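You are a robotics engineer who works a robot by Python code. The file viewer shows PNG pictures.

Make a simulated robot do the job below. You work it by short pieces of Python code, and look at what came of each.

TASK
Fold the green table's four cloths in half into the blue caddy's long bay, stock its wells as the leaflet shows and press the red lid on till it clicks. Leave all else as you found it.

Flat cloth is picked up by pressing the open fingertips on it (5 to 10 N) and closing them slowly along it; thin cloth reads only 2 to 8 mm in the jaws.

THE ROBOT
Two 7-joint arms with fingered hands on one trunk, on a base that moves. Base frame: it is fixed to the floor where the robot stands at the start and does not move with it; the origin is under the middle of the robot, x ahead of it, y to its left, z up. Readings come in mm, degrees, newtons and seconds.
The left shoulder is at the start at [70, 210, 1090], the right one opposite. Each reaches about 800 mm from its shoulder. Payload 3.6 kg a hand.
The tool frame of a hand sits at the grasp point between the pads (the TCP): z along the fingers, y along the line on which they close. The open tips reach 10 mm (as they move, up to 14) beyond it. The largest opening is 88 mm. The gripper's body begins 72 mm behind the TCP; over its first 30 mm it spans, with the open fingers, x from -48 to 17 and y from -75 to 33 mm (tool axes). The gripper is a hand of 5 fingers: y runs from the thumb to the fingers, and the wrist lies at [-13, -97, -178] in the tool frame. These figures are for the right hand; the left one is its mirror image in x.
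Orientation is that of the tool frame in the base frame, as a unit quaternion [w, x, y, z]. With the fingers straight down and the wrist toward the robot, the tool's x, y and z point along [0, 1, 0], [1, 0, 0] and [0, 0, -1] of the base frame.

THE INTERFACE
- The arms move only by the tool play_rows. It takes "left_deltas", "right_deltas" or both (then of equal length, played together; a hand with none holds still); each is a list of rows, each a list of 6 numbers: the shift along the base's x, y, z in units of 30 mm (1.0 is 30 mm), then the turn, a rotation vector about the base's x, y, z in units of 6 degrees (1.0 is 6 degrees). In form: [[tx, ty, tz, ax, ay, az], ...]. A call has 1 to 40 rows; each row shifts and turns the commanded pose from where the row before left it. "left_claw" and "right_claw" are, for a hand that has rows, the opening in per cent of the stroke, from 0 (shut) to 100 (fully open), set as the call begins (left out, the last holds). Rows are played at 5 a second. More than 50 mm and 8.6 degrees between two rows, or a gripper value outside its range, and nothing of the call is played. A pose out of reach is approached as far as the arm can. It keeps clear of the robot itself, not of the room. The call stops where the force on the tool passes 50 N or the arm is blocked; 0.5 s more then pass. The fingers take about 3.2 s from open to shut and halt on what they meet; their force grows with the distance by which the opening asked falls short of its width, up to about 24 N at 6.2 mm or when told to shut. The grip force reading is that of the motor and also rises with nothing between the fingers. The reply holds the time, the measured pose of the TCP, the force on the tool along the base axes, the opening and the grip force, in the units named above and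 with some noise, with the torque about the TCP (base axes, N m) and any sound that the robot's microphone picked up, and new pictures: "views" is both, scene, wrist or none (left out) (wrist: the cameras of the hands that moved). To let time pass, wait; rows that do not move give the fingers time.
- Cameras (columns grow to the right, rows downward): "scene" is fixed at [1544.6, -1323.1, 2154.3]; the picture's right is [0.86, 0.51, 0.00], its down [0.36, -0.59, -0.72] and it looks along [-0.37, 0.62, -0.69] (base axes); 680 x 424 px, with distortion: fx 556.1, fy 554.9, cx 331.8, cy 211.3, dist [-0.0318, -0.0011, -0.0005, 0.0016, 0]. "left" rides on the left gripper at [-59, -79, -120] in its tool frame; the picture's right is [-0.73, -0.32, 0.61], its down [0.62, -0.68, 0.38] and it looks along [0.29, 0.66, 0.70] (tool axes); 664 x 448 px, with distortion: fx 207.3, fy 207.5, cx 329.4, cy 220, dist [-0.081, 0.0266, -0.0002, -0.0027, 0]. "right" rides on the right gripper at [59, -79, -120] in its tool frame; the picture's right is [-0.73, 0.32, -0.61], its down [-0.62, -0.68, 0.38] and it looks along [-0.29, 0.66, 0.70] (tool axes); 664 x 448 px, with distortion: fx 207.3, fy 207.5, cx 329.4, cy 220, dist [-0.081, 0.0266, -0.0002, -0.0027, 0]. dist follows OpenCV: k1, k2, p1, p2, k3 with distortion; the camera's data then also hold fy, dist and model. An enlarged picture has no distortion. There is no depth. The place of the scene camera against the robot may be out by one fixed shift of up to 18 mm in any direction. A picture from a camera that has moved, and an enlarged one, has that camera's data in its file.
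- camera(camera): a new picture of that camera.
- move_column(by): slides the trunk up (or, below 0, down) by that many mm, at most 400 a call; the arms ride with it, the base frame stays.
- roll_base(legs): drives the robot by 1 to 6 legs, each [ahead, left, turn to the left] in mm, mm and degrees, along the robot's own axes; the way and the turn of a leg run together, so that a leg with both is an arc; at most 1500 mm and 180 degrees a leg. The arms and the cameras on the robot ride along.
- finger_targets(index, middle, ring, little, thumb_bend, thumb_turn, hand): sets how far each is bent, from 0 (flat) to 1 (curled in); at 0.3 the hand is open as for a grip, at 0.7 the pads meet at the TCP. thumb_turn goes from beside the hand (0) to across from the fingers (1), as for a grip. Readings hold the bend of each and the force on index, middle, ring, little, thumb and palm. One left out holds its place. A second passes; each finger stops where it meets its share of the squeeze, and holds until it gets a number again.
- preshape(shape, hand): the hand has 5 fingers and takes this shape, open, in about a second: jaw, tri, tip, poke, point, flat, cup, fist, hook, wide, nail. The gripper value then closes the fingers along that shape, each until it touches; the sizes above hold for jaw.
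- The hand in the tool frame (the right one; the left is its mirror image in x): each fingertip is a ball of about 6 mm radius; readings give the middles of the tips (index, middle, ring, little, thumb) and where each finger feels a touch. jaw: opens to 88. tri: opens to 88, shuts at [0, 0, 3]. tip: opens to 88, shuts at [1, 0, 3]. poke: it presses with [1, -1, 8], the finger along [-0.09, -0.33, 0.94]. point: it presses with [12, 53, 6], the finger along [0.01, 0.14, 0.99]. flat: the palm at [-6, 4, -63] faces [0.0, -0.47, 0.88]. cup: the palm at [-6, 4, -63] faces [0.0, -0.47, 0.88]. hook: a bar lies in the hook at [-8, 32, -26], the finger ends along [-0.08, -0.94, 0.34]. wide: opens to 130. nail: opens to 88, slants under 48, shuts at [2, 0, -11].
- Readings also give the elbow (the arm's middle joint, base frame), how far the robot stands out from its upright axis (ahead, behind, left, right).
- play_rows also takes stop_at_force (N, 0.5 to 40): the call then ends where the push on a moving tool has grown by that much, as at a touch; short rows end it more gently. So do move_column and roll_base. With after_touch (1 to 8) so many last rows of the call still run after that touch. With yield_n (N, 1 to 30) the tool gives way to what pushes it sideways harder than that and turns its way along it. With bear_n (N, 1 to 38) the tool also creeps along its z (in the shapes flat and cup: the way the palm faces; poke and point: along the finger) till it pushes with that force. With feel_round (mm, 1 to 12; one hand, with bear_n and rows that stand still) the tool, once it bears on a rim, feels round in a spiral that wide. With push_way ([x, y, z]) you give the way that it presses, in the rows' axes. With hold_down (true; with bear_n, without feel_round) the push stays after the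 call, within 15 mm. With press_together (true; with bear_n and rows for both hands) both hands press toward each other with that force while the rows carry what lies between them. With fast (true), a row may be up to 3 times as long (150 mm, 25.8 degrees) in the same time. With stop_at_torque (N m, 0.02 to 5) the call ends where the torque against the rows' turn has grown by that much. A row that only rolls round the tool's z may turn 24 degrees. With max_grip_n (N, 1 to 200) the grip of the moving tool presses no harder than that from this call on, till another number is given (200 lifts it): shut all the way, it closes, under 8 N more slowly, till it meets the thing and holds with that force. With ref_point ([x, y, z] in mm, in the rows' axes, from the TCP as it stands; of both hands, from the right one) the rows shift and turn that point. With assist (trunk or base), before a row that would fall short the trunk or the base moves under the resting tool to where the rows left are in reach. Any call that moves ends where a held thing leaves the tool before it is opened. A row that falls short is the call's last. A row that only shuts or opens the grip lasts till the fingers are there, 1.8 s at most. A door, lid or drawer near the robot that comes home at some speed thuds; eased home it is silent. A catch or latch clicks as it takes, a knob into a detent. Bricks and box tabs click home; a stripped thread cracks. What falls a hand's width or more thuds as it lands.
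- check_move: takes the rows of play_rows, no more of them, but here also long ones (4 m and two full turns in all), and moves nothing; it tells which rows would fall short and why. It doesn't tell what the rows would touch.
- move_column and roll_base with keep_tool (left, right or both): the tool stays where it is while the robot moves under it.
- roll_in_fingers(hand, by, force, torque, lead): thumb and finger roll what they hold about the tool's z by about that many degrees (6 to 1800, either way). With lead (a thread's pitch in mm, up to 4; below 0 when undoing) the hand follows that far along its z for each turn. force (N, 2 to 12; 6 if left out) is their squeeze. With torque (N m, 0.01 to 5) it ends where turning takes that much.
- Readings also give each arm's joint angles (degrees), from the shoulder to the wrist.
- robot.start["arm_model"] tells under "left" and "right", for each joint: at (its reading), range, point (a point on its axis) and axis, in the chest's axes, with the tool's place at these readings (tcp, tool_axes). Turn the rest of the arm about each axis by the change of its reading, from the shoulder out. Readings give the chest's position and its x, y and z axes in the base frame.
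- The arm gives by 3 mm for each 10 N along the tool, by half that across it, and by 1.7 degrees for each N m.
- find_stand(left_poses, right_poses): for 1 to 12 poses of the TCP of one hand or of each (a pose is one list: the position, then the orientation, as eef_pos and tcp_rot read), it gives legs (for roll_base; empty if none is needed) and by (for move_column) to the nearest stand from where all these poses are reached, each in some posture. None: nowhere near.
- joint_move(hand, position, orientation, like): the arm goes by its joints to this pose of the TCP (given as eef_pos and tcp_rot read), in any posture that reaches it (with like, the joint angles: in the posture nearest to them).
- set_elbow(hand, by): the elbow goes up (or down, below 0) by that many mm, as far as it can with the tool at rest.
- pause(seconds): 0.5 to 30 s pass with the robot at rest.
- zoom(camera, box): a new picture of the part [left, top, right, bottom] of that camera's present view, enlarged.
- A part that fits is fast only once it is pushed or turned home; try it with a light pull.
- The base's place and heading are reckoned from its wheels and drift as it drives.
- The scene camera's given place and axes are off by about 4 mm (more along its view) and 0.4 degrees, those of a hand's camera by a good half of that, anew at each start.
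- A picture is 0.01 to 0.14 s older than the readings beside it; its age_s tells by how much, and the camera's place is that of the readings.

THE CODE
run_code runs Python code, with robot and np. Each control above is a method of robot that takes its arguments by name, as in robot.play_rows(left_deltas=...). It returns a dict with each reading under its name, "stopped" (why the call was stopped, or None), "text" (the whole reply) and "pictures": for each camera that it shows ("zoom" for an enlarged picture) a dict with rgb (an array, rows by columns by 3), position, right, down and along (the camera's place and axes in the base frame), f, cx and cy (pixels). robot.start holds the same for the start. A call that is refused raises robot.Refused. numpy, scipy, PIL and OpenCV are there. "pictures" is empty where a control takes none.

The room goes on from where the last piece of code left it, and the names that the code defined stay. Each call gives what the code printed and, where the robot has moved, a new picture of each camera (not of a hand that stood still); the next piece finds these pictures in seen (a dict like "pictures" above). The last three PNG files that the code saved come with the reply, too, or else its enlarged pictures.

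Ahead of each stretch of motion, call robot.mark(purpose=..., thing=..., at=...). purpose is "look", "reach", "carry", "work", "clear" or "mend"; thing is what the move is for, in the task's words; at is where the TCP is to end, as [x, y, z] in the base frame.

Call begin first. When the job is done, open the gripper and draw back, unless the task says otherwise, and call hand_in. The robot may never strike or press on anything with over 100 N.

Request:
begin()

```text
The code runs in /workdir/runs/start0.
time_s: 0.0
left_eef_pos: [550.7, 138.0, 938.6]
left_tcp_rot: [0.0, 0.708, 0.706, 0.001]
left_force: [0.0, 0.0, 0.0]
left_ft_torque: [0.0, 0.0, 0.0]
left_opening: 87.8
left_gripper_force: 0.1
left_shape: jaw
left_bend: [0.3, 0.3, 0.3, 0.3, 0.3, 0.97]
left_finger forces: [0.0, 0.1, 0.0, 0.0, 0.0, 0.0]
left_fingertips: [[-4.3, 48.6, 2.9], [9.1, 50.2, 3.6], [23.1, 49.5, 0.7], [36.5, 48.0, -15.4], [-0.8, -49.9, 1.1]]
left_joint angles: [108.2, 43.3, -107.5, 111.0, 64.5, -67.8, 74.9]
left_elbow: [303.0, 400.0, 1157.0]
right_eef_pos: [378.2, -549.6, 1008.1]
right_tcp_rot: [-0.001, 0.707, 0.708, -0.001]
right_force: [0.0, 0.0, 0.0]
right_ft_torque: [0.0, 0.0, 0.0]
right_opening: 87.8
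right_gripper_force: 0.0
right_shape: jaw
right_bend: [0.3, 0.3, 0.3, 0.3, 0.3, 0.97]
right_finger forces: [0.0, 0.0, 0.0, 0.1, 0.0, 0.1]
right_fingertips: [[5.0, 48.1, 1.5], [-9.2, 49.6, 3.0], [-23.4, 49.8, 0.2], [-36.0, 48.1, -15.8], [-0.1, -50.4, 0.5]]
right_joint angles: [69.1, 110.5, -58.8, 102.5, 103.1, -62.8, -5.9]
right_elbow: [-3.0, -506.0, 1134.0]
trunk travel left (down, up): [-626.0, 314.0]
robot x, y, heading: [6.0, -0.7, 0.1]
stands out: [620.0, 270.0, 470.0, 600.0]
chest position: [2.1, -1.2, 1089.8]
chest axes: [[1.0, 0.0, -0.0019], [0.0, 1.0, 0.0011], [0.0019, -0.0011, 1.0]]
at 0 s; pictures: scene, right, left
```

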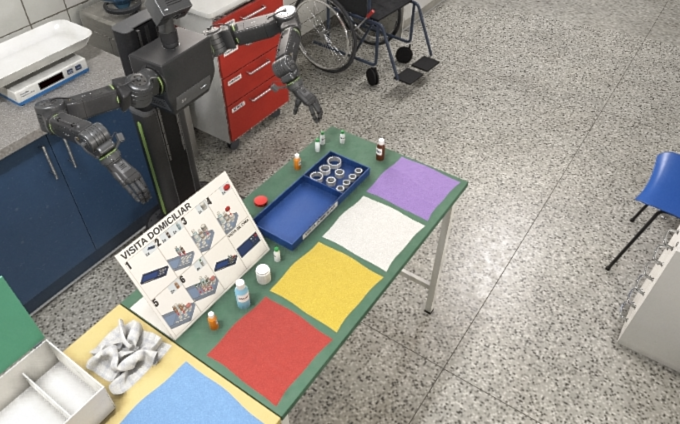

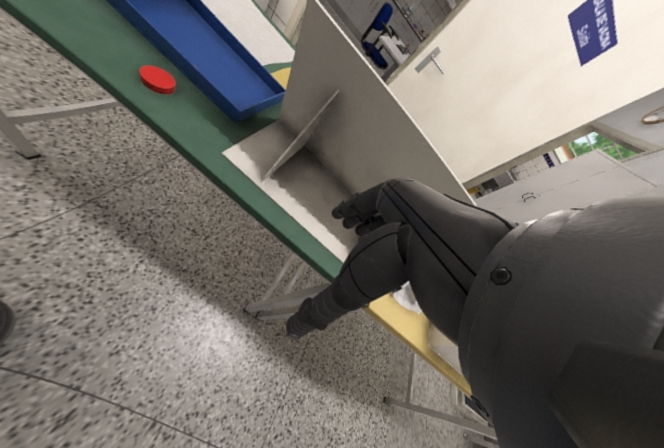

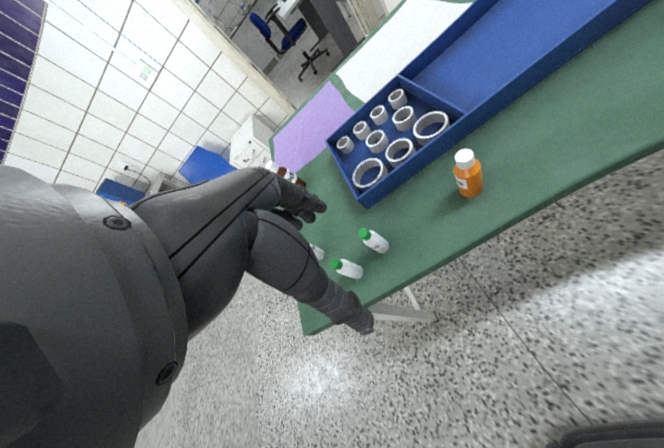

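```python
from PIL import Image
import cv2
def save(p,name): Image.fromarray(np.asarray(p['rgb']).astype('uint8')).save(name)
print(robot.start.keys())
z=robot.zoom(camera='scene',box=[105,165,275,345]); zl=z['pictures']['zoom']; print({k:v for k,v in zl.items() if k!='rgb'}, zl['rgb'].shape); save(zl,'a.png')
z=robot.zoom(camera='scene',box=[240,115,410,255]); zc=z['pictures']['zoom']; save(zc,'b.png')
z=robot.zoom(camera='scene',box=[190,230,310,350]); zb=z['pictures']['zoom']; save(zb,'c.png')
print({k:v for k,v in robot.start['pictures']['scene'].items() if k!='rgb'})
print(robot.start['arm_model'])
```

```text
dict_keys(['stopped', 'text', 'time_s', 'left_eef_pos', 'left_tcp_rot', 'left_force', 'left_ft_torque', 'left_opening', 'left_gripper_force', 'left_shape', 'left_bend', 'left_finger forces', 'left_fingertips', 'left_joint angles', 'left_elbow', 'right_eef_pos', 'right_tcp_rot', 'right_force', 'right_ft_torque', 'right_opening', 'right_gripper_force', 'right_shape', 'right_bend', 'right_finger forces', 'right_fingertips', 'right_joint angles', 'right_elbow', 'trunk travel left (down, up)', 'robot x, y, heading', 'stands out', 'chest position', 'chest axes', 'pictures', 'arm_model'])
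{'position': array([ 1544.6, -1323.1,  2154.3]), 'right': array([0.8576, 0.5144, 0.    ]), 'down': array([ 0.3559, -0.5935, -0.7219]), 'along': array([-0.3713,  0.6191, -0.692 ]), 'f': 1294.8, 'cx': 672.7, 'cy': 108.5, 'age_s': 0.026} (423, 680, 3)
{'position': array([ 1544.6, -1323.1,  2154.3]), 'right': array([0.8576, 0.5144, 0.    ]), 'down': array([ 0.3559, -0.5935, -0.7219]), 'along': array([-0.3713,  0.6191, -0.692 ]), 'f': 556.1, 'cx': 331.8, 'cy': 211.3, 'fy': 554.9, 'dist': array([-0.0318, -0.0011, -0.0005,  0.0016,  0.    ]), 'model': 'radial', 'age_s': 0.026}
{'left': {'at': [108.24, 43.28, -107.46, 110.99, 64.51, -67.8, 74.89], 'range': [[-66.0, 170.0], [-23.0, 147.0], [-147.0, 147.0], [2.0, 144.0], [-164.0, 164.0], [-81.0, 81.0], [-172.0, 172.0]], 'point': [[67.9, 143.5, 0.1], [67.9, 211.5, 0.0], [131.5, 274.6, 21.1], [300.7, 401.6, 67.9], [366.1, 329.7, 58.8], [449.3, 152.6, 28.2], [482.6, 152.6, -15.6]], 'axis': [[0.0, -1.0, 0.0011], [-0.3149, 0.001, 0.9491], [-0.691, -0.6858, -0.2285], [0.1051, 0.2174, -0.9704], [-0.4201, 0.8942, 0.1548], [-0.7683, -0.2598, -0.585], [-0.6058, 0.0002, 0.7956]], 'slides': [False, False, False, False, False, False, False], 'tcp': [547.0, 140.0, -149.2], 'tool_axes': [[0.001, 1.0, 0.0004], [1.0, -0.001, 0.005], [0.005, 0.0004, -1.0]]}, 'right': {'at': [69.11, 110.48, -58.78, 102.48, 103.13, -62.77, -5.86], 'range': [[-66.0, 170.0], [-23.0, 147.0], [-147.0, 147.0], [2.0, 144.0], [-164.0, 164.0], [-81.0, 81.0], [-172.0, 172.0]], 'point': [[67.9, -141.2, 0.4], [67.9, -209.1, 0.5], [37.8, -295.3, 12.0], [-5.3, -505.1, 44.7], [82.7, -542.0, 65.3], [277.1, -559.7, 98.8], [310.3, -559.8, 54.9]], 'axis': [[0.0, -1.0, 0.0011], [-0.3547, -0.001, -0.935], [-0.3271, -0.9367, 0.1251], [-0.1506, 0.1824, 0.9716], [0.9816, -0.0895, 0.169], [-0.0804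, -0.995, -0.0594], [0.6033, -0.0011, -0.7975]], 'slides': [False, False, False, False, False, False, False], 'tcp': [374.3, -547.4, -78.9], 'tool_axes': [[-0.001, 1.0, -0.0021], [1.0, 0.001, 0.0018], [0.0018, -0.0021, -1.0]]}}
at 0 s; pictures: a.png, b.png, c.png
```

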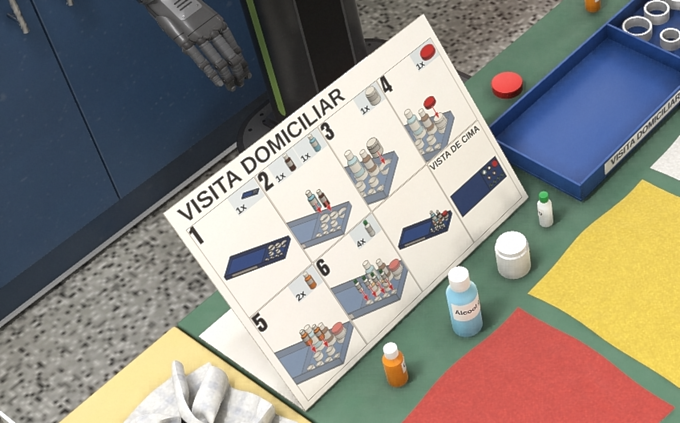

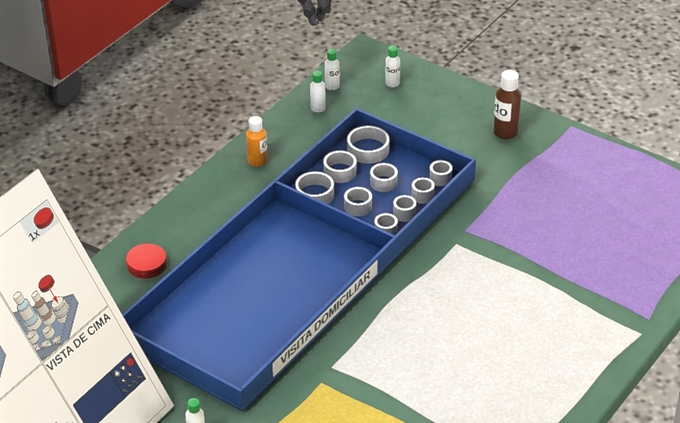

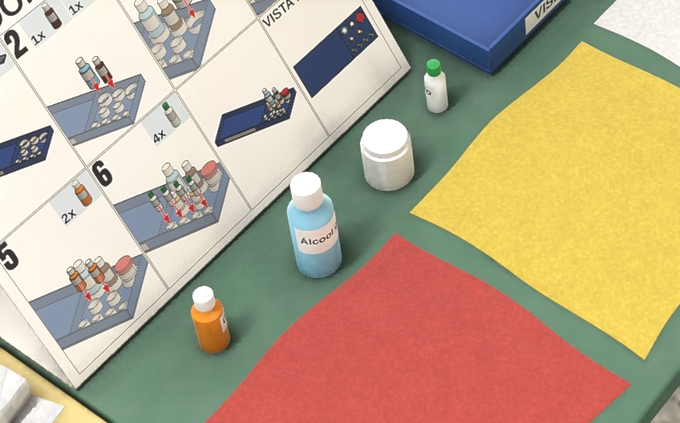

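```python
def zoom(cam,box,name=None):
    z=robot.zoom(camera=cam,box=box)['pictures']['zoom']
    if name: save(z,name)
    return z
z1=zoom('scene',[135,185,245,255],'a.png')
z2=zoom('scene',[130,255,240,335],'b.png')
z3=zoom('scene',[195,215,280,290],'c.png')
print(z1['f'],z2['f'],z3['f'])
```

```text
3338.3 2904.6 3120.1
at 0 s; pictures: a.png, b.png, c.png
```

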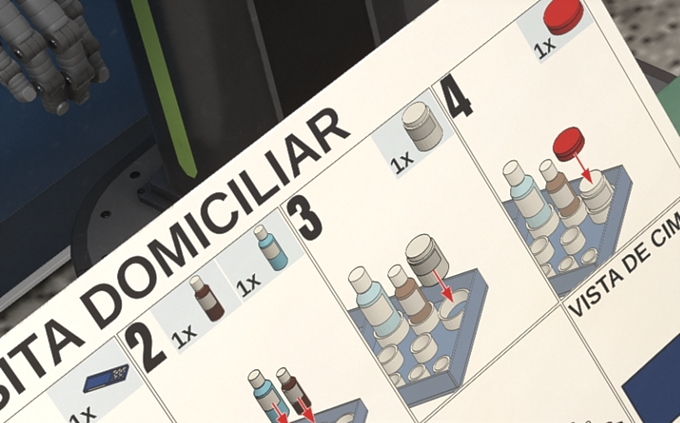

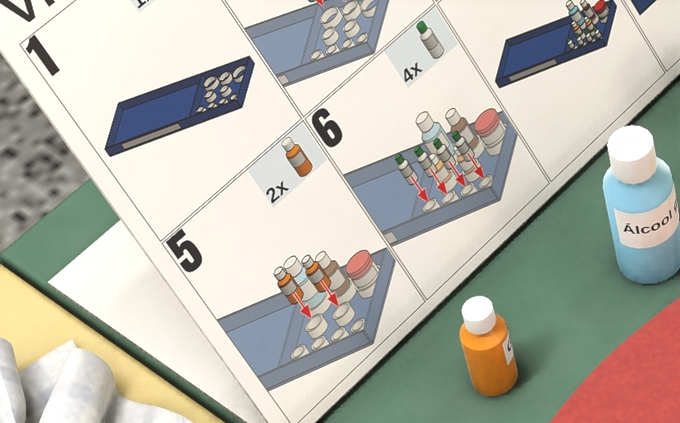

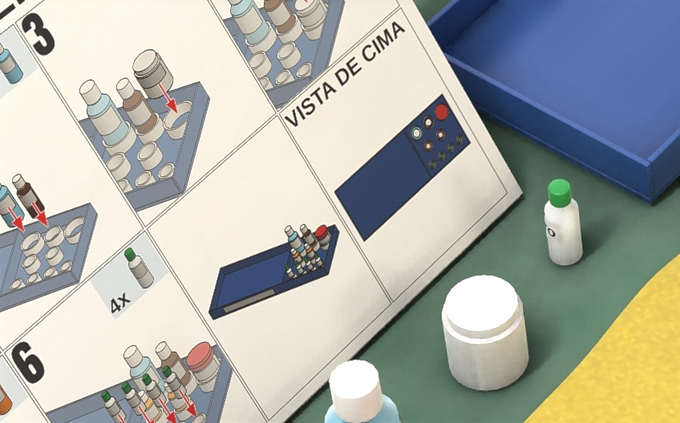

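```python
from scipy.spatial.transform import Rotation as Rot
def ray(p,u,v):
    if 'dist' in p:
        K=np.array([[p['f'],0,p['cx']],[0,p.get('fy',p['f']),p['cy']],[0,0,1]])
        xy=cv2.undistortPointsIter(np.array([[[u,v]]],float),K,np.array(p['dist'],float),None,None,(cv2.TERM_CRITERIA_COUNT|cv2.TERM_CRITERIA_EPS,100,1e-9))[0,0]
    else: xy=((u-p['cx'])/p['f'],(v-p['cy'])/p['f'])
    d=np.array(p['along'])+xy[0]*np.array(p['right'])+xy[1]*np.array(p['down'])
    return np.array(p['position'],float),d/np.linalg.norm(d)
def proj(p,X):
    X=np.atleast_2d(X)-np.array(p['position']); M=np.array([p['right'],p['down'],p['along']])
    c=X@np.linalg.inv(M); x=c[:,0]/c[:,2]; y=c[:,1]/c[:,2]
    if 'dist' in p:
        k1,k2,p1,p2,k3=p['dist']; r=x*x+y*y; s=1+k1*r+k2*r*r+k3*r**3
        x,y=x*s+2*p1*x*y+p2*(r+2*x*x), y*s+p1*(r+2*y*y)+2*p2*x*y
    return np.stack([p['f']*x+p['cx'],p.get('fy',p['f'])*y+p['cy']],1)
def onz(p,u,v,z):
    o,d=ray(p,u,v); return o+d*(z-o[2])/d[2]
def tri(*obs):
    A=np.zeros((3,3));b=np.zeros(3);R=[]
    for p,u,v in obs:
        o,d=ray(p,u,v);M=np.eye(3)-np.outer(d,d);A+=M;b+=M@o;R.append((o,M))
    X=np.linalg.solve(A,b); return X,[round(float(np.linalg.norm(M@(X-o))),1) for o,M in R]
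np.set_printoptions(precision=1,suppress=True)
S0=robot.start['pictures']['scene'];L0=robot.start['pictures']['left'];R0=robot.start['pictures']['right']
zl1=zoom('left',[310,60,500,220],'a.png')
zs1=zoom('scene',[285,120,395,205],'b.png')
zr1=zoom('right',[120,20,320,170],'c.png')
```

```text
at 0 s; pictures: a.png, b.png, c.png
```

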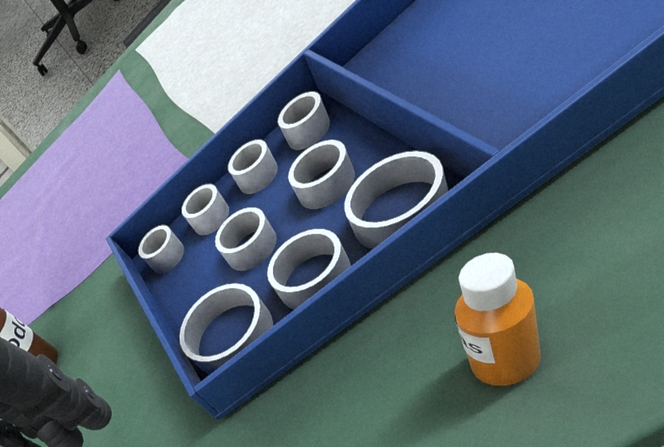

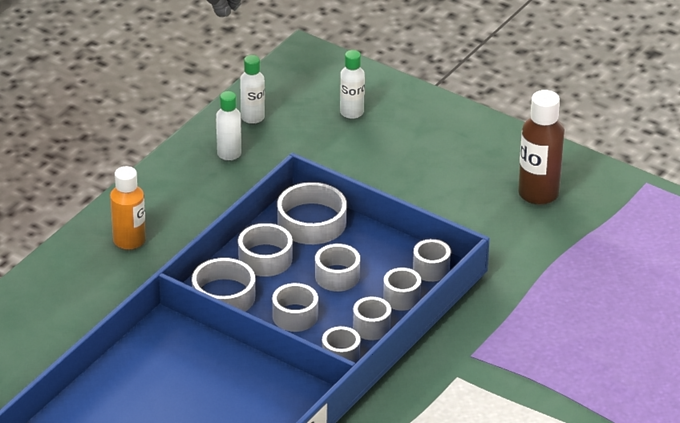

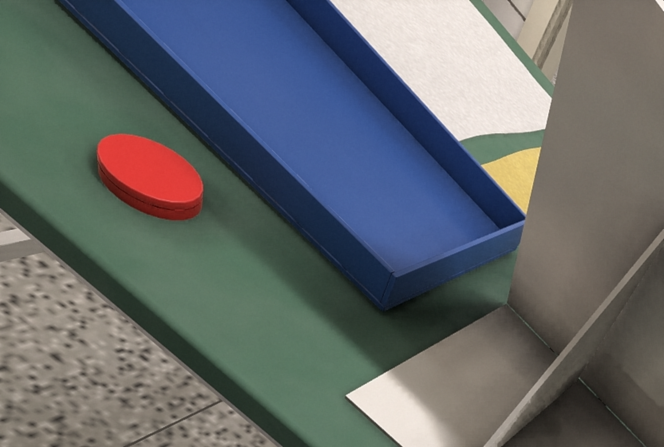

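```python
pairs={'jarW':((222,323),(312,204)),'brW':((305,260),(265,241)),'alW':((394,189),(223,277)),'orA':((241,229),(338,258)),'orB':((318,161),(295,297)),
's1':((155,241),(431,251)),'s2':((199,198),(402,279)),'s3':((248,154),(372,309)),'s4':((299,107),(341,339)),'cNL':((195,390),(292,156)),'cFL':((108,238),(487,239)),'dN':((497,153),(161,274)),'dF':((306,52),(355,364)),'orTop':((487,270),(125,173))}
for k,(a,b) in pairs.items(): print(k,*tri((zl1,*a),(zs1,*b)))
print('purple FR',*tri((zl1,121,70),(zc,650,317)))
print('white FL',*tri((zl1,136,46),(zc,641,335)))
print('lid',*tri((zr1,150,168),(zc,146,257)))
print('cFR top',*tri((zr1,526,217),(zc,245,391)))
print('cNR top',*tri((zr1,391,275),(zc,122,319)))
zs2=zoom('scene',[310,140,480,280],'a.png')
zs3=zoom('scene',[195,230,395,424],'b.png')
zl2=zoom('left',[260,200,420,350],'c.png')
```

```text
jarW [704.8  85.9 839.7] [6.5, 6.5]
brW [697.  32. 840.] [5.0, 5.0]
alW [692.1 -18.8 840.5] [4.5, 4.5]
orA [754.1  41.8 839.8] [5.8, 5.8]
orB [749.5 -12.1 840.5] [5.1, 5.1]
s1 [810.1  84.  839.6] [5.8, 5.8]
s2 [807.6  44.4 840.7] [5.4, 5.4]
s3 [804.7   5.  840. ] [5.2, 5.2]
s4 [801.6 -33.6 839.7] [4.6, 4.6]
cNL [668.8 117.6 850.3] [5.9, 5.9]
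cFL [844.1 108.  847.9] [6.0, 6.0]
dN [657.3 -46.9 849.7] [3.3, 3.3]
dF [827.9 -59.7 847.6] [4.9, 4.9]
orTop [592.4   6.8 881.3] [2.8, 2.8]
purple FR [1128.4   -1.7  813.6] [8.2, 8.2]
white FL [1132.1  -30.2  814.6] [5.1, 5.1]
lid [ 586.3 -220.2  820.5] [7.9, 7.9]
cFR top [ 813.7 -349.9  839.4] [6.0, 6.0]
cNR top [ 637.7 -336.5  841. ] [10.5, 10.5]
at 0 s; pictures: a.png, b.png, c.png
```

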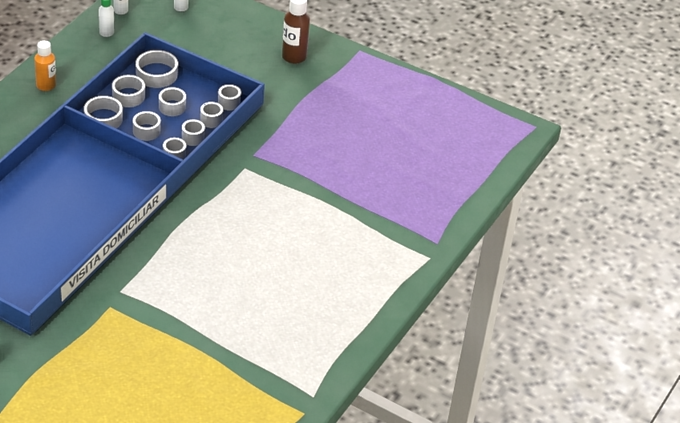

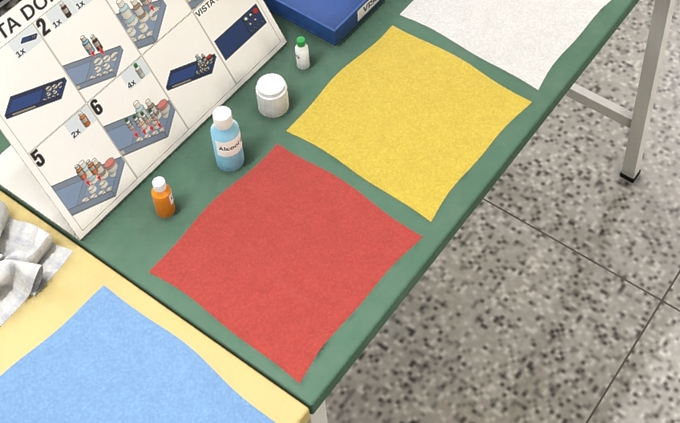

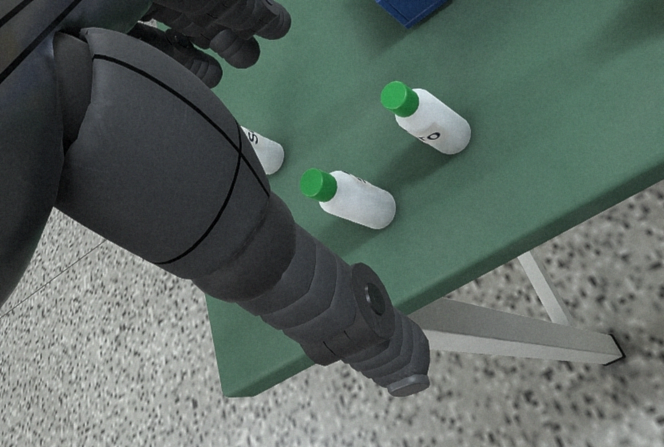

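```python
def RT(r,h):
    q=r[h+'_tcp_rot']; return Rot.from_quat([q[1],q[2],q[3],q[0]]).as_matrix(),np.array(r[h+'_eef_pos'],float)
def tips(r,h):
    R,t=RT(r,h); return np.array(r[h+'_fingertips'])@R.T+t
def overlay(p,X,name,col=(255,0,0),r=3,img=None):
    im=np.ascontiguousarray(p['rgb']).astype('uint8').copy() if img is None else img
    for u,v in proj(p,X):
        if abs(u)<5000 and abs(v)<5000: cv2.circle(im,(int(round(u*8)),int(round(v*8))),r*8,col,1,cv2.LINE_AA,3)
    if name: Image.fromarray(im).save(name)
    return im
za=zoom('scene',[260,70,370,140]); overlay(za,tips(robot.start,'left'),'a.png')
zb2=zoom('scene',[80,150,190,220]); overlay(zb2,tips(robot.start,'right'),'b.png')
zbase=zoom('scene',[100,60,330,280],'c.png')
print(proj(za,tips(robot.start,'left')),proj(zb2,tips(robot.start,'right')))
for n,(u,v) in {'leg':(428,312),'chairfoot':(607,268),'cab':(617,343),'cab2':(680,376),'wheelch':(440,65),'wheelch2':(413,84),'wheel':(373,86),'cart':(231,150),'cart2':(290,105),'counter':(0,325),'counter2':(120,235)}.items(): print(n,onz(S0,u,v,0))
for n,(u,v) in {'tFL':(467,183),'tNL':(333,126),'tFR':(283,418),'tNR':(121,303)}.items(): print(n,onz(S0,u,v,810))
```

```text
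[[343.6 340.6]
 [357.1 331.6]
 [367.9 316.5]
 [376.7 284.1]
 [216.2 289.4]] [[426.8 308.4]
 [409.6 328. ]
 [388.2 340.6]
 [359.8 330.9]
 [279.3 246.2]]
leg [1130.9  247.7    0. ]
chairfoot [1804.1  965.3    0. ]
cab [1936.6  526.8    0. ]
cab2 [2207.8  492.6    0. ]
wheelch [ 262.9 2442.9    0. ]
wheelch2 [ 202.7 2078.     0. ]
wheel [ -37. 1901.    0.]
cart [-449.1  758.     0. ]
cart2 [-417.6 1378.6    0. ]
counter [-545.9 -854.1    0. ]
counter2 [-495.7 -142.3    0. ]
tFL [1173.6  266.1  810. ]
tNL [563.  323.2 810. ]
tFR [1106.2 -832.4  810. ]
tNR [ 485.9 -787.2  810. ]
at 0 s; pictures: a.png, b.png, c.png
```

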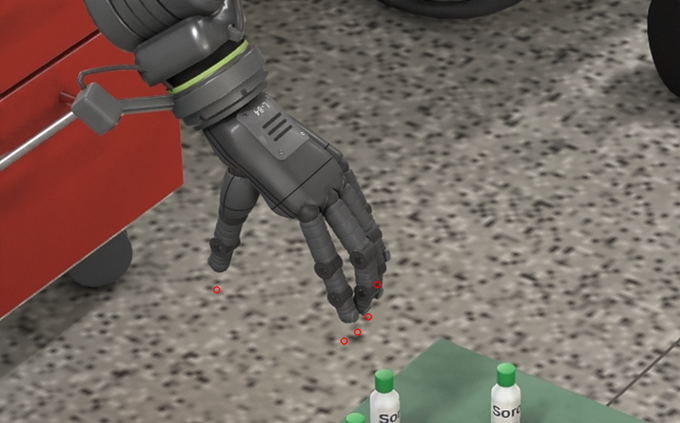

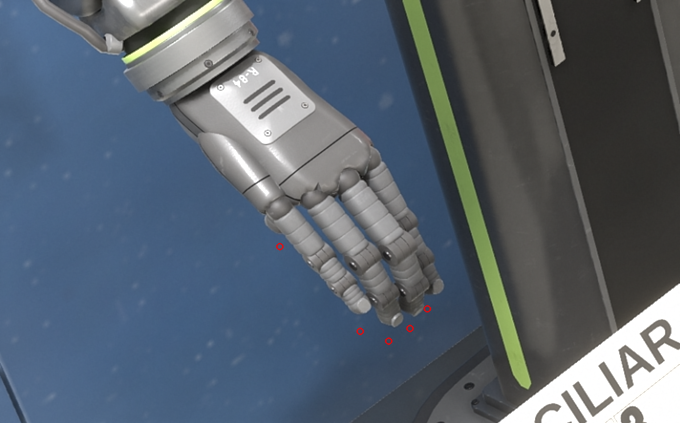

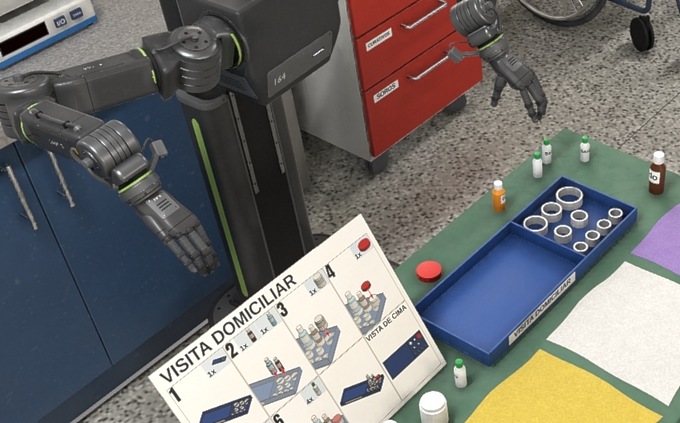

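```python
from scipy.optimize import least_squares
import copy
OBS=[]   # (pic,cam,stand,name,u,v,sig_px)
FIX={}   # name -> (stand, xyz in that stand's reckoned frame)
ZG={}    # name -> z-group
ZP={}    # z-group -> (value,sigma)
PIV={0:np.zeros(3)}
CAL={'scene':np.zeros(6),'left':np.zeros(6),'right':np.zeros(6)}
ST={0:np.zeros(3)}
def s2w(X,s,st=None):
    d=(st or ST)[s]; R=Rot.from_euler('z',d[2],degrees=True).as_matrix()
    return (np.asarray(X,float)-PIV[s])@R.T+PIV[s]+[d[0],d[1],0]
def w2s(X,s):
    d=ST[s]; R=Rot.from_euler('z',d[2],degrees=True).as_matrix()
    return (np.asarray(X,float)-PIV[s]-[d[0],d[1],0])@R+PIV[s]
def cor(p,cam,s=0,cal=None,st=None,world=True):
    c=(cal or CAL)[cam]; q=dict(p); M=np.array([p['right'],p['down'],p['along']],float).T
    U,_,V=np.linalg.svd(M); M=U@V
    t=np.array(p['position'],float)+M@c[:3]; M=M@Rot.from_rotvec(np.radians(c[3:])).as_matrix()
    if cam!='scene' and world:
        t=s2w(t,s,st); M=Rot.from_euler('z',(st or ST)[s][2],degrees=True).as_matrix()@M
    q['position']=t;q['right'],q['down'],q['along']=M.T; return q
PTS={}
def BA(verbose=True):
    names=sorted({o[3] for o in OBS if o[3] not in FIX}); stands=[s for s in ST if s!=0]; groups=sorted({ZG[n] for n in names if n in ZG})
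    for n in names:
        if n not in PTS:
            ob=[(cor(o[0],o[1],o[2]),o[4],o[5]) for o in OBS if o[3]==n]
            PTS[n]=tri(*ob)[0] if len(ob)>1 else onz(*ob[0],810)
    x0=np.r_[CAL['scene'],CAL['left'],CAL['right'],np.ravel([ST[s] for s in stands]),[np.mean([PTS[n][2] for n in names if ZG.get(n)==g]) for g in groups],np.ravel([PTS[n] for n in names])]
    def unpack(x):
        cal={'scene':x[:6],'left':x[6:12],'right':x[12:18]}; st={0:np.zeros(3)}; i=18
        for s in stands: st[s]=x[i:i+3]; i+=3
        g=dict(zip(groups,x[i:i+len(groups)])); i+=len(groups)
        return cal,st,g,dict(zip(names,x[i:].reshape(-1,3)))
    byp={}
    for k,o in enumerate(OBS): byp.setdefault(id(o[0]),[]).append(k)
    def res(x):
        cal,st,g,P=unpack(x); r=np.zeros((len(OBS),2))
        for ks in byp.values():
            o=OBS[ks[0]]; q=cor(o[0],o[1],o[2],cal,st)
            X=np.array([s2w(FIX[OBS[k][3]][1],FIX[OBS[k][3]][0],st) if OBS[k][3] in FIX else P[OBS[k][3]] for k in ks])
            r[ks]=(proj(q,X)-np.array([OBS[k][4:6] for k in ks]))/np.array([OBS[k][6] for k in ks])[:,None]
        pr=[cal['scene']/[11,11,11,.3,.3,.3],cal['left']/[1.5,1.5,2.5,.2,.2,.2],cal['right']/[1.5,1.5,2.5,.2,.2,.2]]+[st[s]/[100,100,5] for s in stands]
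        pr.append([(P[n][2]-g[ZG[n]])/0.5 for n in names if n in ZG]); pr.append([(g[k]-ZP[k][0])/ZP[k][1] for k in groups if k in ZP])
        return np.r_[r.ravel(),np.concatenate(pr)]
    sol=least_squares(res,x0,loss='soft_l1',f_scale=2.,x_scale='jac',max_nfev=40)
    cal,st,g,P=unpack(sol.x); CAL.update(cal);ST.update(st);PTS.update(P)
    r=res(sol.x)[:2*len(OBS)].reshape(-1,2)
    if verbose:
        print({k:np.round(v,2).tolist() for k,v in CAL.items()},{k:np.round(v,2).tolist() for k,v in ST.items()},{k:round(v,1) for k,v in g.items()},'rms',np.sqrt((r**2).mean()).round(2))
        print('bad',[(OBS[k][3],OBS[k][1],r[k].round(1).tolist()) for k in range(len(OBS)) if np.abs(r[k]).max()>2.5])
    return g
for k,(a,b) in pairs.items():
    OBS+= [(zl1,'left',0,k,*a,1.2),(zs1,'scene',0,k,*b,1.2)]
    if k in 'jarW brW alW orA orB s1 s2 s3 s4'.split(): ZG[k]='well'
    if k in 'cNL cFL'.split(): ZG[k]='rim'
OBS+=[(zl1,'left',0,'pFR',121,70,1.2),(zs2,'scene',0,'pFR',438,243,1.2),(zl1,'left',0,'wFL',136,46,1.5),(zs2,'scene',0,'wFL',430,259,1.2),
(zr1,'right',0,'lid',150,168,1.2),(zc,'scene',0,'lid',146,257,1.),(zr1,'right',0,'cFR',526,217,1.5),(zc,'scene',0,'cFR',245,391,1.5),(zr1,'right',0,'cNR',391,275,1.5),(zc,'scene',0,'cNR',122,319,2),
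(zl2,'left',0,'salA',396,96,1.2),(zs1,'scene',0,'salA',228,97,1.2),(zl2,'left',0,'salB',314,183,1.2),(zs1,'scene',0,'salB',252,61,1.2),(zl2,'left',0,'tNL',224,396,2),(zs1,'scene',0,'tNL',298,30,2)]
ZG.update(pFR='table',wFL='table',tNL='table',cFR='rim',cNR='rim',salA='sal',salB='sal')
tl=tips(robot.start,'left');tr=tips(robot.start,'right')
for n,X,p,uv in [('li',tl[0],za,(348,314)),('lt',tl[4],za,(220,264)),('rl',tr[3],zb2,(360,305)),('rr',tr[2],zb2,(391,317)),('ri',tr[0],zb2,(432,284))]:
    FIX[n]=(0,X); OBS.append((p,'scene',0,n,*uv,2.5))
g=BA()
for k,v in PTS.items(): print(k,v)
```

```text
{'scene': [0.18, 8.59, 5.12, -0.19, -0.11, 0.17], 'left': [1.08, 0.89, 1.49, -0.21, 0.07, 0.1], 'right': [0.82, -1.11, -0.62, 0.07, 0.1, 0.16]} {0: [0.0, 0.0, 0.0]} {'rim': np.float64(837.1), 'sal': np.float64(859.2), 'table': np.float64(803.0), 'well': np.float64(828.7)} rms 0.52
bad []
alW [696.1 -24.6 828.7]
brW [700.5  27.5 828.4]
cFL [847.1 104.6 837.1]
cFR [ 817.8 -355.2  837.1]
cNL [671.8 115.2 837.3]
cNR [ 640.3 -344.   837. ]
dF [832.3 -65.6 837.3]
dN [661.5 -53.5 837.8]
jarW [707.6  82.2 828.4]
lid [ 589.7 -224.9  816.4]
orA [757.7  37.4 828.6]
orB [753.8 -17.6 828.9]
orTop [596.2   1.3 868.3]
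pFR [1131.5   -6.6  802.8]
s1 [813.3  80.3 828.7]
s2 [811.4  40.3 829. ]
s3 [808.7   0.2 828.8]
s4 [805.9 -39.2 828.8]
salA [605.3 129.8 859.2]
salB [596.4 179.4 859.2]
tNL [564.5 302.6 803. ]
wFL [1135.2  -34.3  803.2]
at 0 s; pictures: none, as the robot has not moved
```

```python
C=lambda p:cor(p,'scene')
zt=803
cl={'p':[(zs2,253,156),(zs2,359,51),(zs2,536,127),(zs2,438,243)],'w':[(zs2,120,291),(zs2,245,169),(zs2,430,259),(zs2,314,397)],
'y':[(zs3,287,131),(zs3,394,26),(zs3,532,102),(zs3,431,222)],'r':[(zs3,150,271),(zs3,279,145),(zs3,421,237),(zs3,302,382)]}
CL={}
for k,v in cl.items():
    P=np.array([onz(C(p),u,w,zt) for p,u,w in v]); CL[k]=P
    print(k,P[:,:2].round().tolist(),'c',P.mean(0),[round(np.linalg.norm(P[i]-P[i-1])) for i in range(4)])
for n,(p,u,v) in {'tFL':(zs2,560,126),'tFR':(zs3,312,414),'leafR':(z3,523,196),'leafL':(zb,77,388),'brownbase':(zs1,539,191),'jar':(z3,488,360),'alc':(z2,645,260),'or':(z2,492,377),'sal':(z3,565,253),'salC':(zs1,352,110)}.items(): print(n,onz(C(p),u,v,zt))
for n,(u,v) in {'leg':(428,312),'chairfoot':(607,268),'cab':(617,343),'cab2':(680,376),'cab3':(645,305),'cart':(231,150),'cart2':(290,105),'c0':(680,424),'c1':(400,424)}.items(): print(n,onz(C(S0),u,v,0))
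# top-down rectified floor map
def rect(p,x0,x1,y0,y1,z,s,name=None,grid=None):
    xs=np.arange(x0,x1,s);ys=np.arange(y1,y0,-s);X,Y=np.meshgrid(xs,ys)
    W=np.c_[X.ravel(),Y.ravel(),np.full(X.size,z)]
    uv=proj(p,W).astype('float32'); uv[(W-p['position'])@p['along']<5]=-10
    im=cv2.remap(np.ascontiguousarray(p['rgb']).astype('uint8'),uv[:,0].reshape(X.shape),uv[:,1].reshape(X.shape),cv2.INTER_CUBIC)
    if grid:
        for x in np.arange(np.ceil(x0/grid)*grid,x1,grid):
            u=int(round((x-x0)/s)); im[::3,min(u,im.shape[1]-1)]=(0,255,255); cv2.putText(im,str(int(x)),(u+2,10),0,.35,(255,255,0),1)
        for y in np.arange(np.ceil(y0/grid)*grid,y1,grid):
            v=int(round((y1-y)/s)); im[min(v,im.shape[0]-1),::3]=(0,255,255); cv2.putText(im,str(int(y)),(2,v-2),0,.35,(255,255,0),1)
    if name: Image.fromarray(im).save(name)
    return im
rect(C(S0),-800,2600,-1200,2200,0,4,'a.png',500)
zT=zoom('scene',[110,110,480,424])
rect(C(S0),400,1300,-1000,400,803,1.5,'b.png',100)
zoom('scene',[480,120,680,424],'c.png');
```

```text
p [[882.0, 17.0], [903.0, 264.0], [1153.0, 239.0], [1132.0, -6.0]] c [1017.5  128.6  803. ] [251, 248, 251, 246]
w [[862.0, -254.0], [885.0, -8.0], [1135.0, -34.0], [1114.0, -280.0]] c [ 998.7 -143.9  803. ] [253, 247, 251, 247]
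y [[845.0, -527.0], [868.0, -280.0], [1116.0, -305.0], [1094.0, -553.0]] c [ 980.7 -416.4  803. ] [251, 248, 250, 249]
r [[825.0, -799.0], [849.0, -553.0], [1095.0, -579.0], [1076.0, -822.0]] c [ 961.3 -688.2  803. ] [252, 247, 247, 243]
tFL [1177.6  256.1  803. ]
tFR [1108.7 -848.1  803. ]
leafR [ 747.5 -391.8  803. ]
leafL [ 717.3 -808.3  803. ]
brownbase [836.  213.5 803. ]
jar [ 801.6 -500.6  803. ]
alc [ 805.5 -612.   803. ]
or [ 781.7 -717.6  803. ]
sal [ 793.3 -415.1  803. ]
salC [659.  229.4 803. ]
leg [1133.7  224.5    0. ]
chairfoot [1801.7  931.8    0. ]
cab [1933.  499.    0.]
cab2 [2201.8  464.7    0. ]
cab3 [2007.2  785.7    0. ]
cart [-433.8  731.7    0. ]
cart2 [-399.6 1343.9    0. ]
c0 [2230.4  233.2    0. ]
c1 [1260.1 -333.7    0. ]
at 0 s; pictures: a.png, b.png, c.png
```

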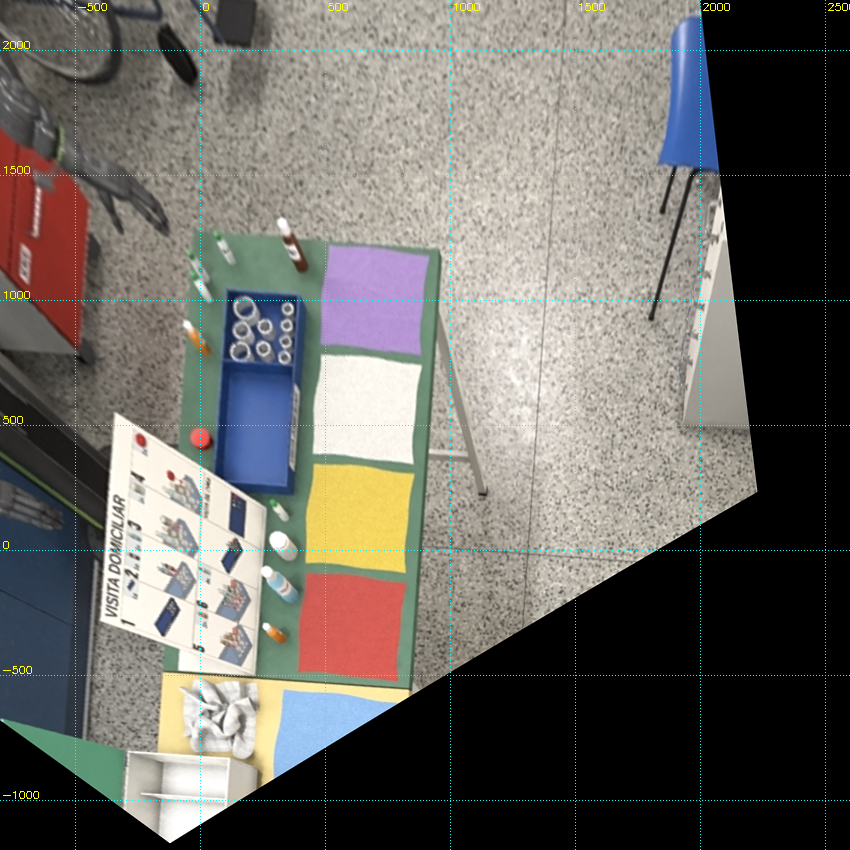

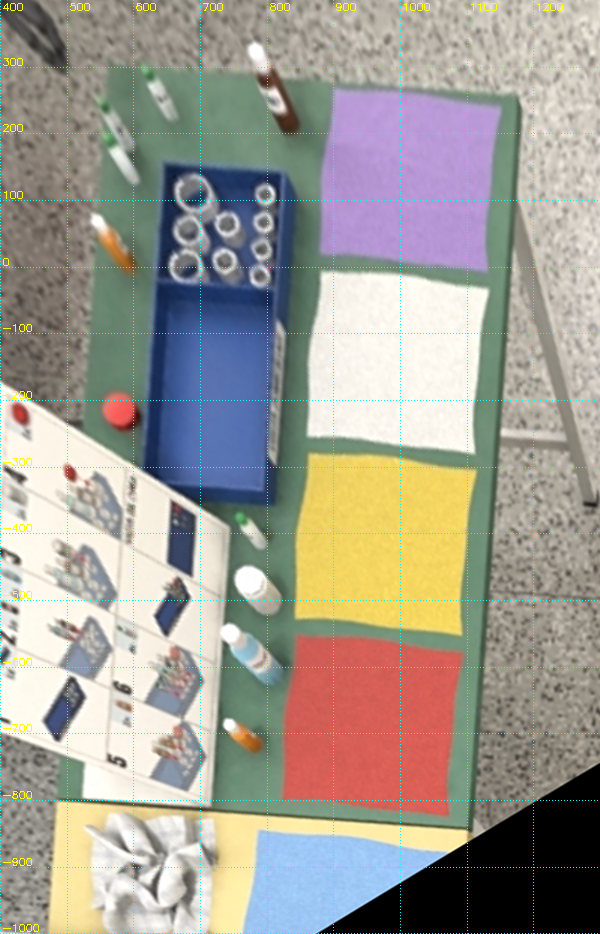

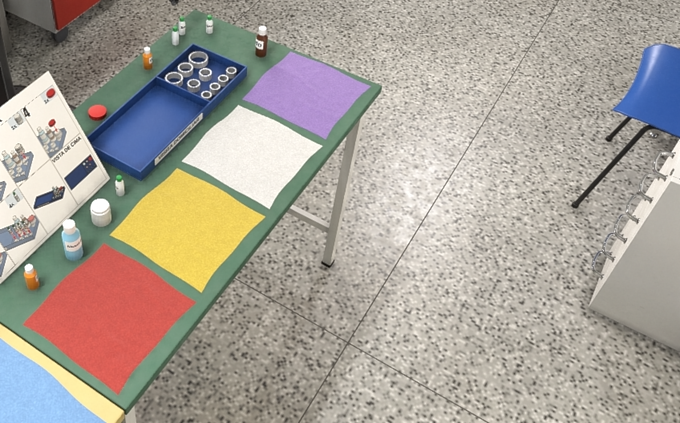

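```python
def level(p,yaw,pitch,f,W=800,H=560,name=None):
    a=np.array([np.cos(np.radians(yaw))*np.cos(np.radians(pitch)),np.sin(np.radians(yaw))*np.cos(np.radians(pitch)),-np.sin(np.radians(pitch))])
    r=np.cross(a,[0,0,1]);r/=np.linalg.norm(r);d=np.cross(a,r)
    u,v=np.meshgrid(np.arange(W)-W/2,np.arange(H)-H/2)
    D=a+u.reshape(-1,1)/f*r+v.reshape(-1,1)/f*d
    uv=proj(p,p['position']+D*100).astype('float32'); uv[D@p['along']<0.2]=-10
    im=cv2.remap(np.ascontiguousarray(p['rgb']).astype('uint8'),uv[:,0].reshape(H,W),uv[:,1].reshape(H,W),cv2.INTER_CUBIC)
    if name: Image.fromarray(im).save(name)
    return dict(rgb=im,position=p['position'],right=r,down=d,along=a,f=f,cx=W/2,cy=H/2)
zl3=zoom('left',[150,0,450,200]); lv=level(cor(zl3,'left'),0,12,600,name='a.png')
zr3=zoom('right',[250,0,664,280]); rv=level(cor(zr3,'right'),0,5,450,name='b.png')
zs4=zoom('scene',[570,130,680,390],'c.png')
```

```text
at 0 s; pictures: a.png, b.png, c.png
```

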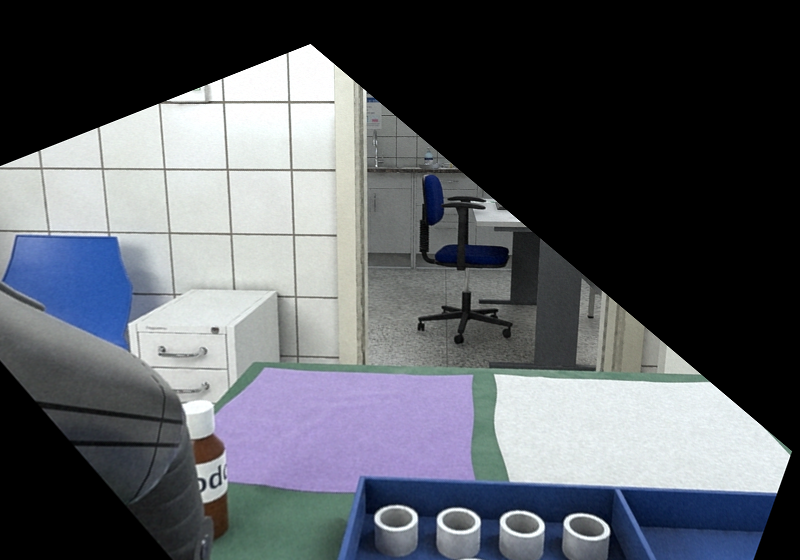

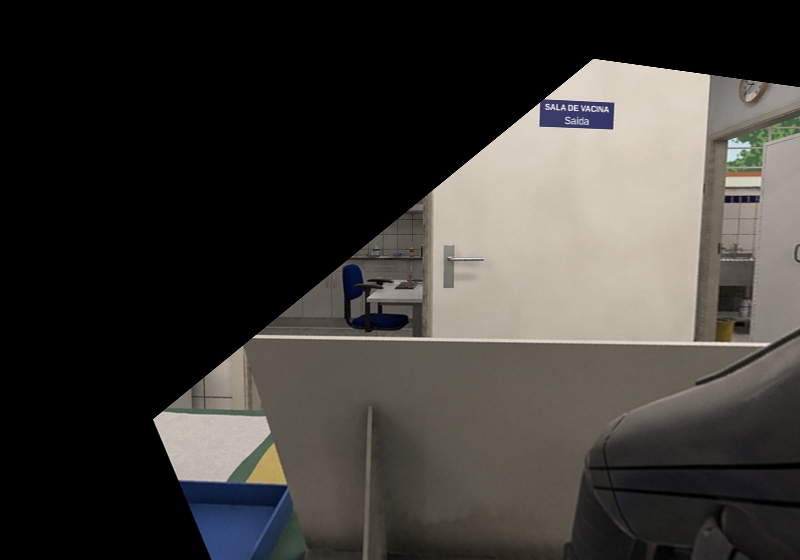

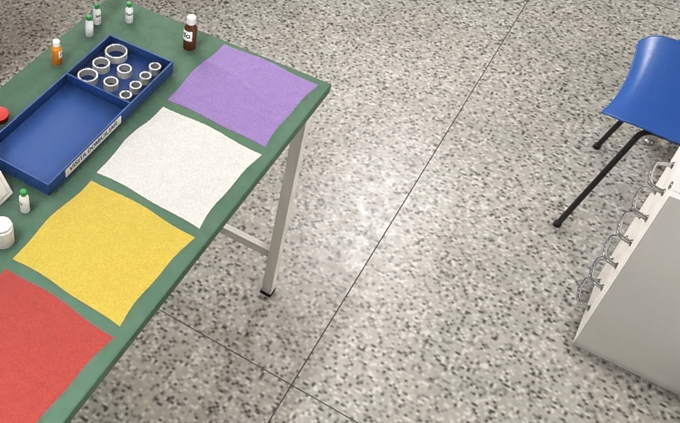

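```python
last=robot.start
def upd(r):
    global last
    if 'left_eef_pos' in r: last=r
    return r
def show(r=None,hs=('left','right'),more=False):
    r=r or last
    print('t',r['time_s'],'stopped',r.get('stopped'),'base',r.get('robot x, y, heading'),'chest z',r['chest position'][2])
    for h in hs:
        print(' ',h,r[h+'_eef_pos'],r[h+'_tcp_rot'],'F',r[h+'_force'],'open',r[h+'_opening'],'gf',r[h+'_gripper_force'],'ff',r[h+'_finger forces'])
        if more: print('    joints',r[h+'_joint angles'],'elbow',r[h+'_elbow'],'T',r[h+'_ft_torque'],'tips',r[h+'_fingertips'])
RD=np.array([[0,1,0],[1,0,0],[0,0,-1.]]).T
def Rz(a): return Rot.from_euler('z',a,degrees=True).as_matrix()
def ori(yaw,tilt=0,roll=0):
    # yaw: heading of tool y; tilt>0: fingers point ahead; roll about the ahead axis
    return Rz(yaw)@Rot.from_euler('x',roll,degrees=True).as_matrix()@Rot.from_euler('y',-tilt,degrees=True).as_matrix()@RD
def quat(R):
    q=Rot.from_matrix(R).as_quat(); return [float(q[3]),float(q[0]),float(q[1]),float(q[2])]
def seg(p0,R0,p1,R1,n):
    w=Rot.from_matrix(R1@R0.T).as_rotvec()
    return [(p0+(p1-p0)*k/n,Rot.from_rotvec(w*k/n).as_matrix()@R0) for k in range(1,n+1)]
def nrows(p0,R0,p1,R1,v,w=7.):
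    return max(1,int(np.ceil(max(np.linalg.norm(p1-p0)/v,np.degrees(Rot.from_matrix(R1@R0.T).magnitude())/w)-1e-6)))
def torows(p,R,poses):
    rows=[]
    for q,Q in poses:
        rows.append([float(x) for x in np.r_[(q-p)/30,np.degrees(Rot.from_matrix(Q@R.T).as_rotvec())/6]]); p,R=q,Q
    return rows
def plan(wps,still=0,start=None):
    # wps: list of dict(left=(p,R),right=(p,R),v=mm per row)
    hs=[h for h in('left','right') if any(h in w for w in wps)]
    cur={h:(start[h] if start and h in start else RT(last,h)[::-1]) for h in hs}; st=dict(cur); P={h:[] for h in hs}
    for w in wps:
        tg={h:(np.array(w[h][0],float),w[h][1] if w[h][1] is not None else cur[h][1]) if h in w else cur[h] for h in hs}
        n=w.get('n') or max(nrows(*cur[h],*tg[h],w.get('v',35),w.get('w',7.)) for h in hs)
        for h in hs: P[h]+=seg(*cur[h],*tg[h],n)
        cur=tg
    return {h+'_deltas':torows(*st[h],P[h])+[[0.]*6]*still for h in hs}
def play(wps,still=0,start=None,**kw):
    return upd(robot.play_rows(**plan(wps,still,start),**kw))
def check(wps,start=None):
    r=robot.check_move(**plan(wps,0,start)); print(r['text'][:900]); return r
ready=[dict(left=([400,92,1010],ori(0)),right=([400,-92,1010],ori(0)),v=40)]
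check(ready);
print(robot.start['text'][:1500])
```

```text
every row is in reach
left fingertips at the last pose, as now bent (base frame): [[447.0, 88.0, 1009.0], [448.0, 102.0, 1008.0], [448.0, 116.0, 1011.0], [446.0, 129.0, 1027.0], [348.0, 93.0, 1010.0]]
right fingertips at the last pose, as now bent (base frame): [[448.0, -86.0, 1010.0], [449.0, -100.0, 1009.0], [449.0, -114.0, 1012.0], [447.0, -127.0, 1028.0], [349.0, -91.0, 1010.0]]
time_s: 0.0
left_eef_pos: [550.7, 138.0, 938.6]
left_tcp_rot: [0.0, 0.708, 0.706, 0.001]
left_force: [0.0, 0.0, 0.0]
left_ft_torque: [0.0, 0.0, 0.0]
left_opening: 87.8
left_gripper_force: 0.1
left_shape: jaw
left_bend: [0.3, 0.3, 0.3, 0.3, 0.3, 0.97]
left_finger forces: [0.0, 0.1, 0.0, 0.0, 0.0, 0.0]
left_fingertips: [[-4.3, 48.6, 2.9], [9.1, 50.2, 3.6], [23.1, 49.5, 0.7], [36.5, 48.0, -15.4], [-0.8, -49.9, 1.1]]
left_joint angles: [108.2, 43.3, -107.5, 111.0, 64.5, -67.8, 74.9]
left_elbow: [303.0, 400.0, 1157.0]
right_eef_pos: [378.2, -549.6, 1008.1]
right_tcp_rot: [-0.001, 0.707, 0.708, -0.001]
right_force: [0.0, 0.0, 0.0]
right_ft_torque: [0.0, 0.0, 0.0]
right_opening: 87.8
right_gripper_force: 0.0
right_shape: jaw
right_bend: [0.3, 0.3, 0.3, 0.3, 0.3, 0.97]
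right_finger forces: [0.0, 0.0, 0.0, 0.1, 0.0, 0.1]
right_fingertips: [[5.0, 48.1, 1.5], [-9.2, 49.6, 3.0], [-23.4, 49.8, 0.2], [-36.0, 48.1, -15.8], [-0.1, -50.4, 0.5]]
right_joint angles: [69.1, 110.5, -58.8, 102.5, 103.1, -62.8, -5.9]
right_elbow: [-3.0, -506.0, 1134.0]
trunk travel left (down, up): [-626.0, 314.0]
robot x, y, heading: [6.0, -0.7, 0.1]
stands out: [620.0, 270.0, 470.0, 600.0]
chest position: [2.1, -1.2, 1089.8]
chest axes: [[1.0, 0.0, -0.0019], [0.0, 1.0, 0.0011], [0.0019, -0.0011, 1.0]]
at 0 s; pictures: scene
```

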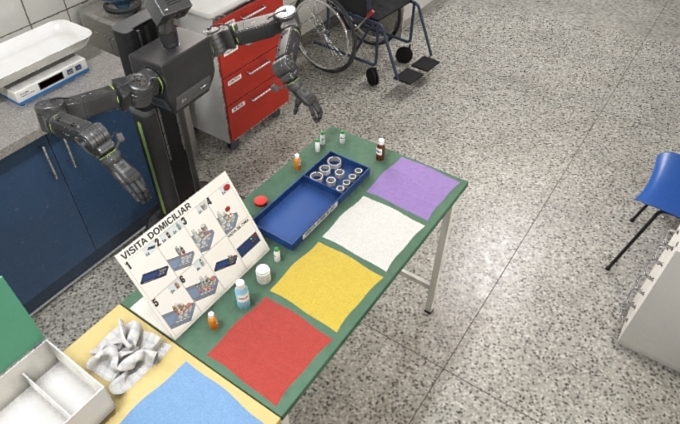

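```python
def zat(cam,X,half=56,name=None,s=None):
    p=robot.camera(camera=cam)['pictures'][cam]
    q=cor(p,cam,STAND if s is None else s); u,v=proj(q,X)[0]
    H,W=p['rgb'].shape[:2]; hh=half*H/W
    u=np.clip(u,half,W-half); v=np.clip(v,hh,H-hh)
    return zoom(cam,[int(u-half),int(v-hh),int(u+half),int(v+hh)],name)
STAND=0
REF={}
REF['left_items']=zat('scene',[795,-560,840],56,'a.png')
REF['lid']=zat('scene',[720,-270,820],56,'b.png')
REF['wells']=zat('scene',[720,100,840],56,'c.png')
for k in CL: REF[k]=zat('scene',CL[k].mean(0),80)
```

```text
at 0 s; pictures: a.png, b.png, c.png
```

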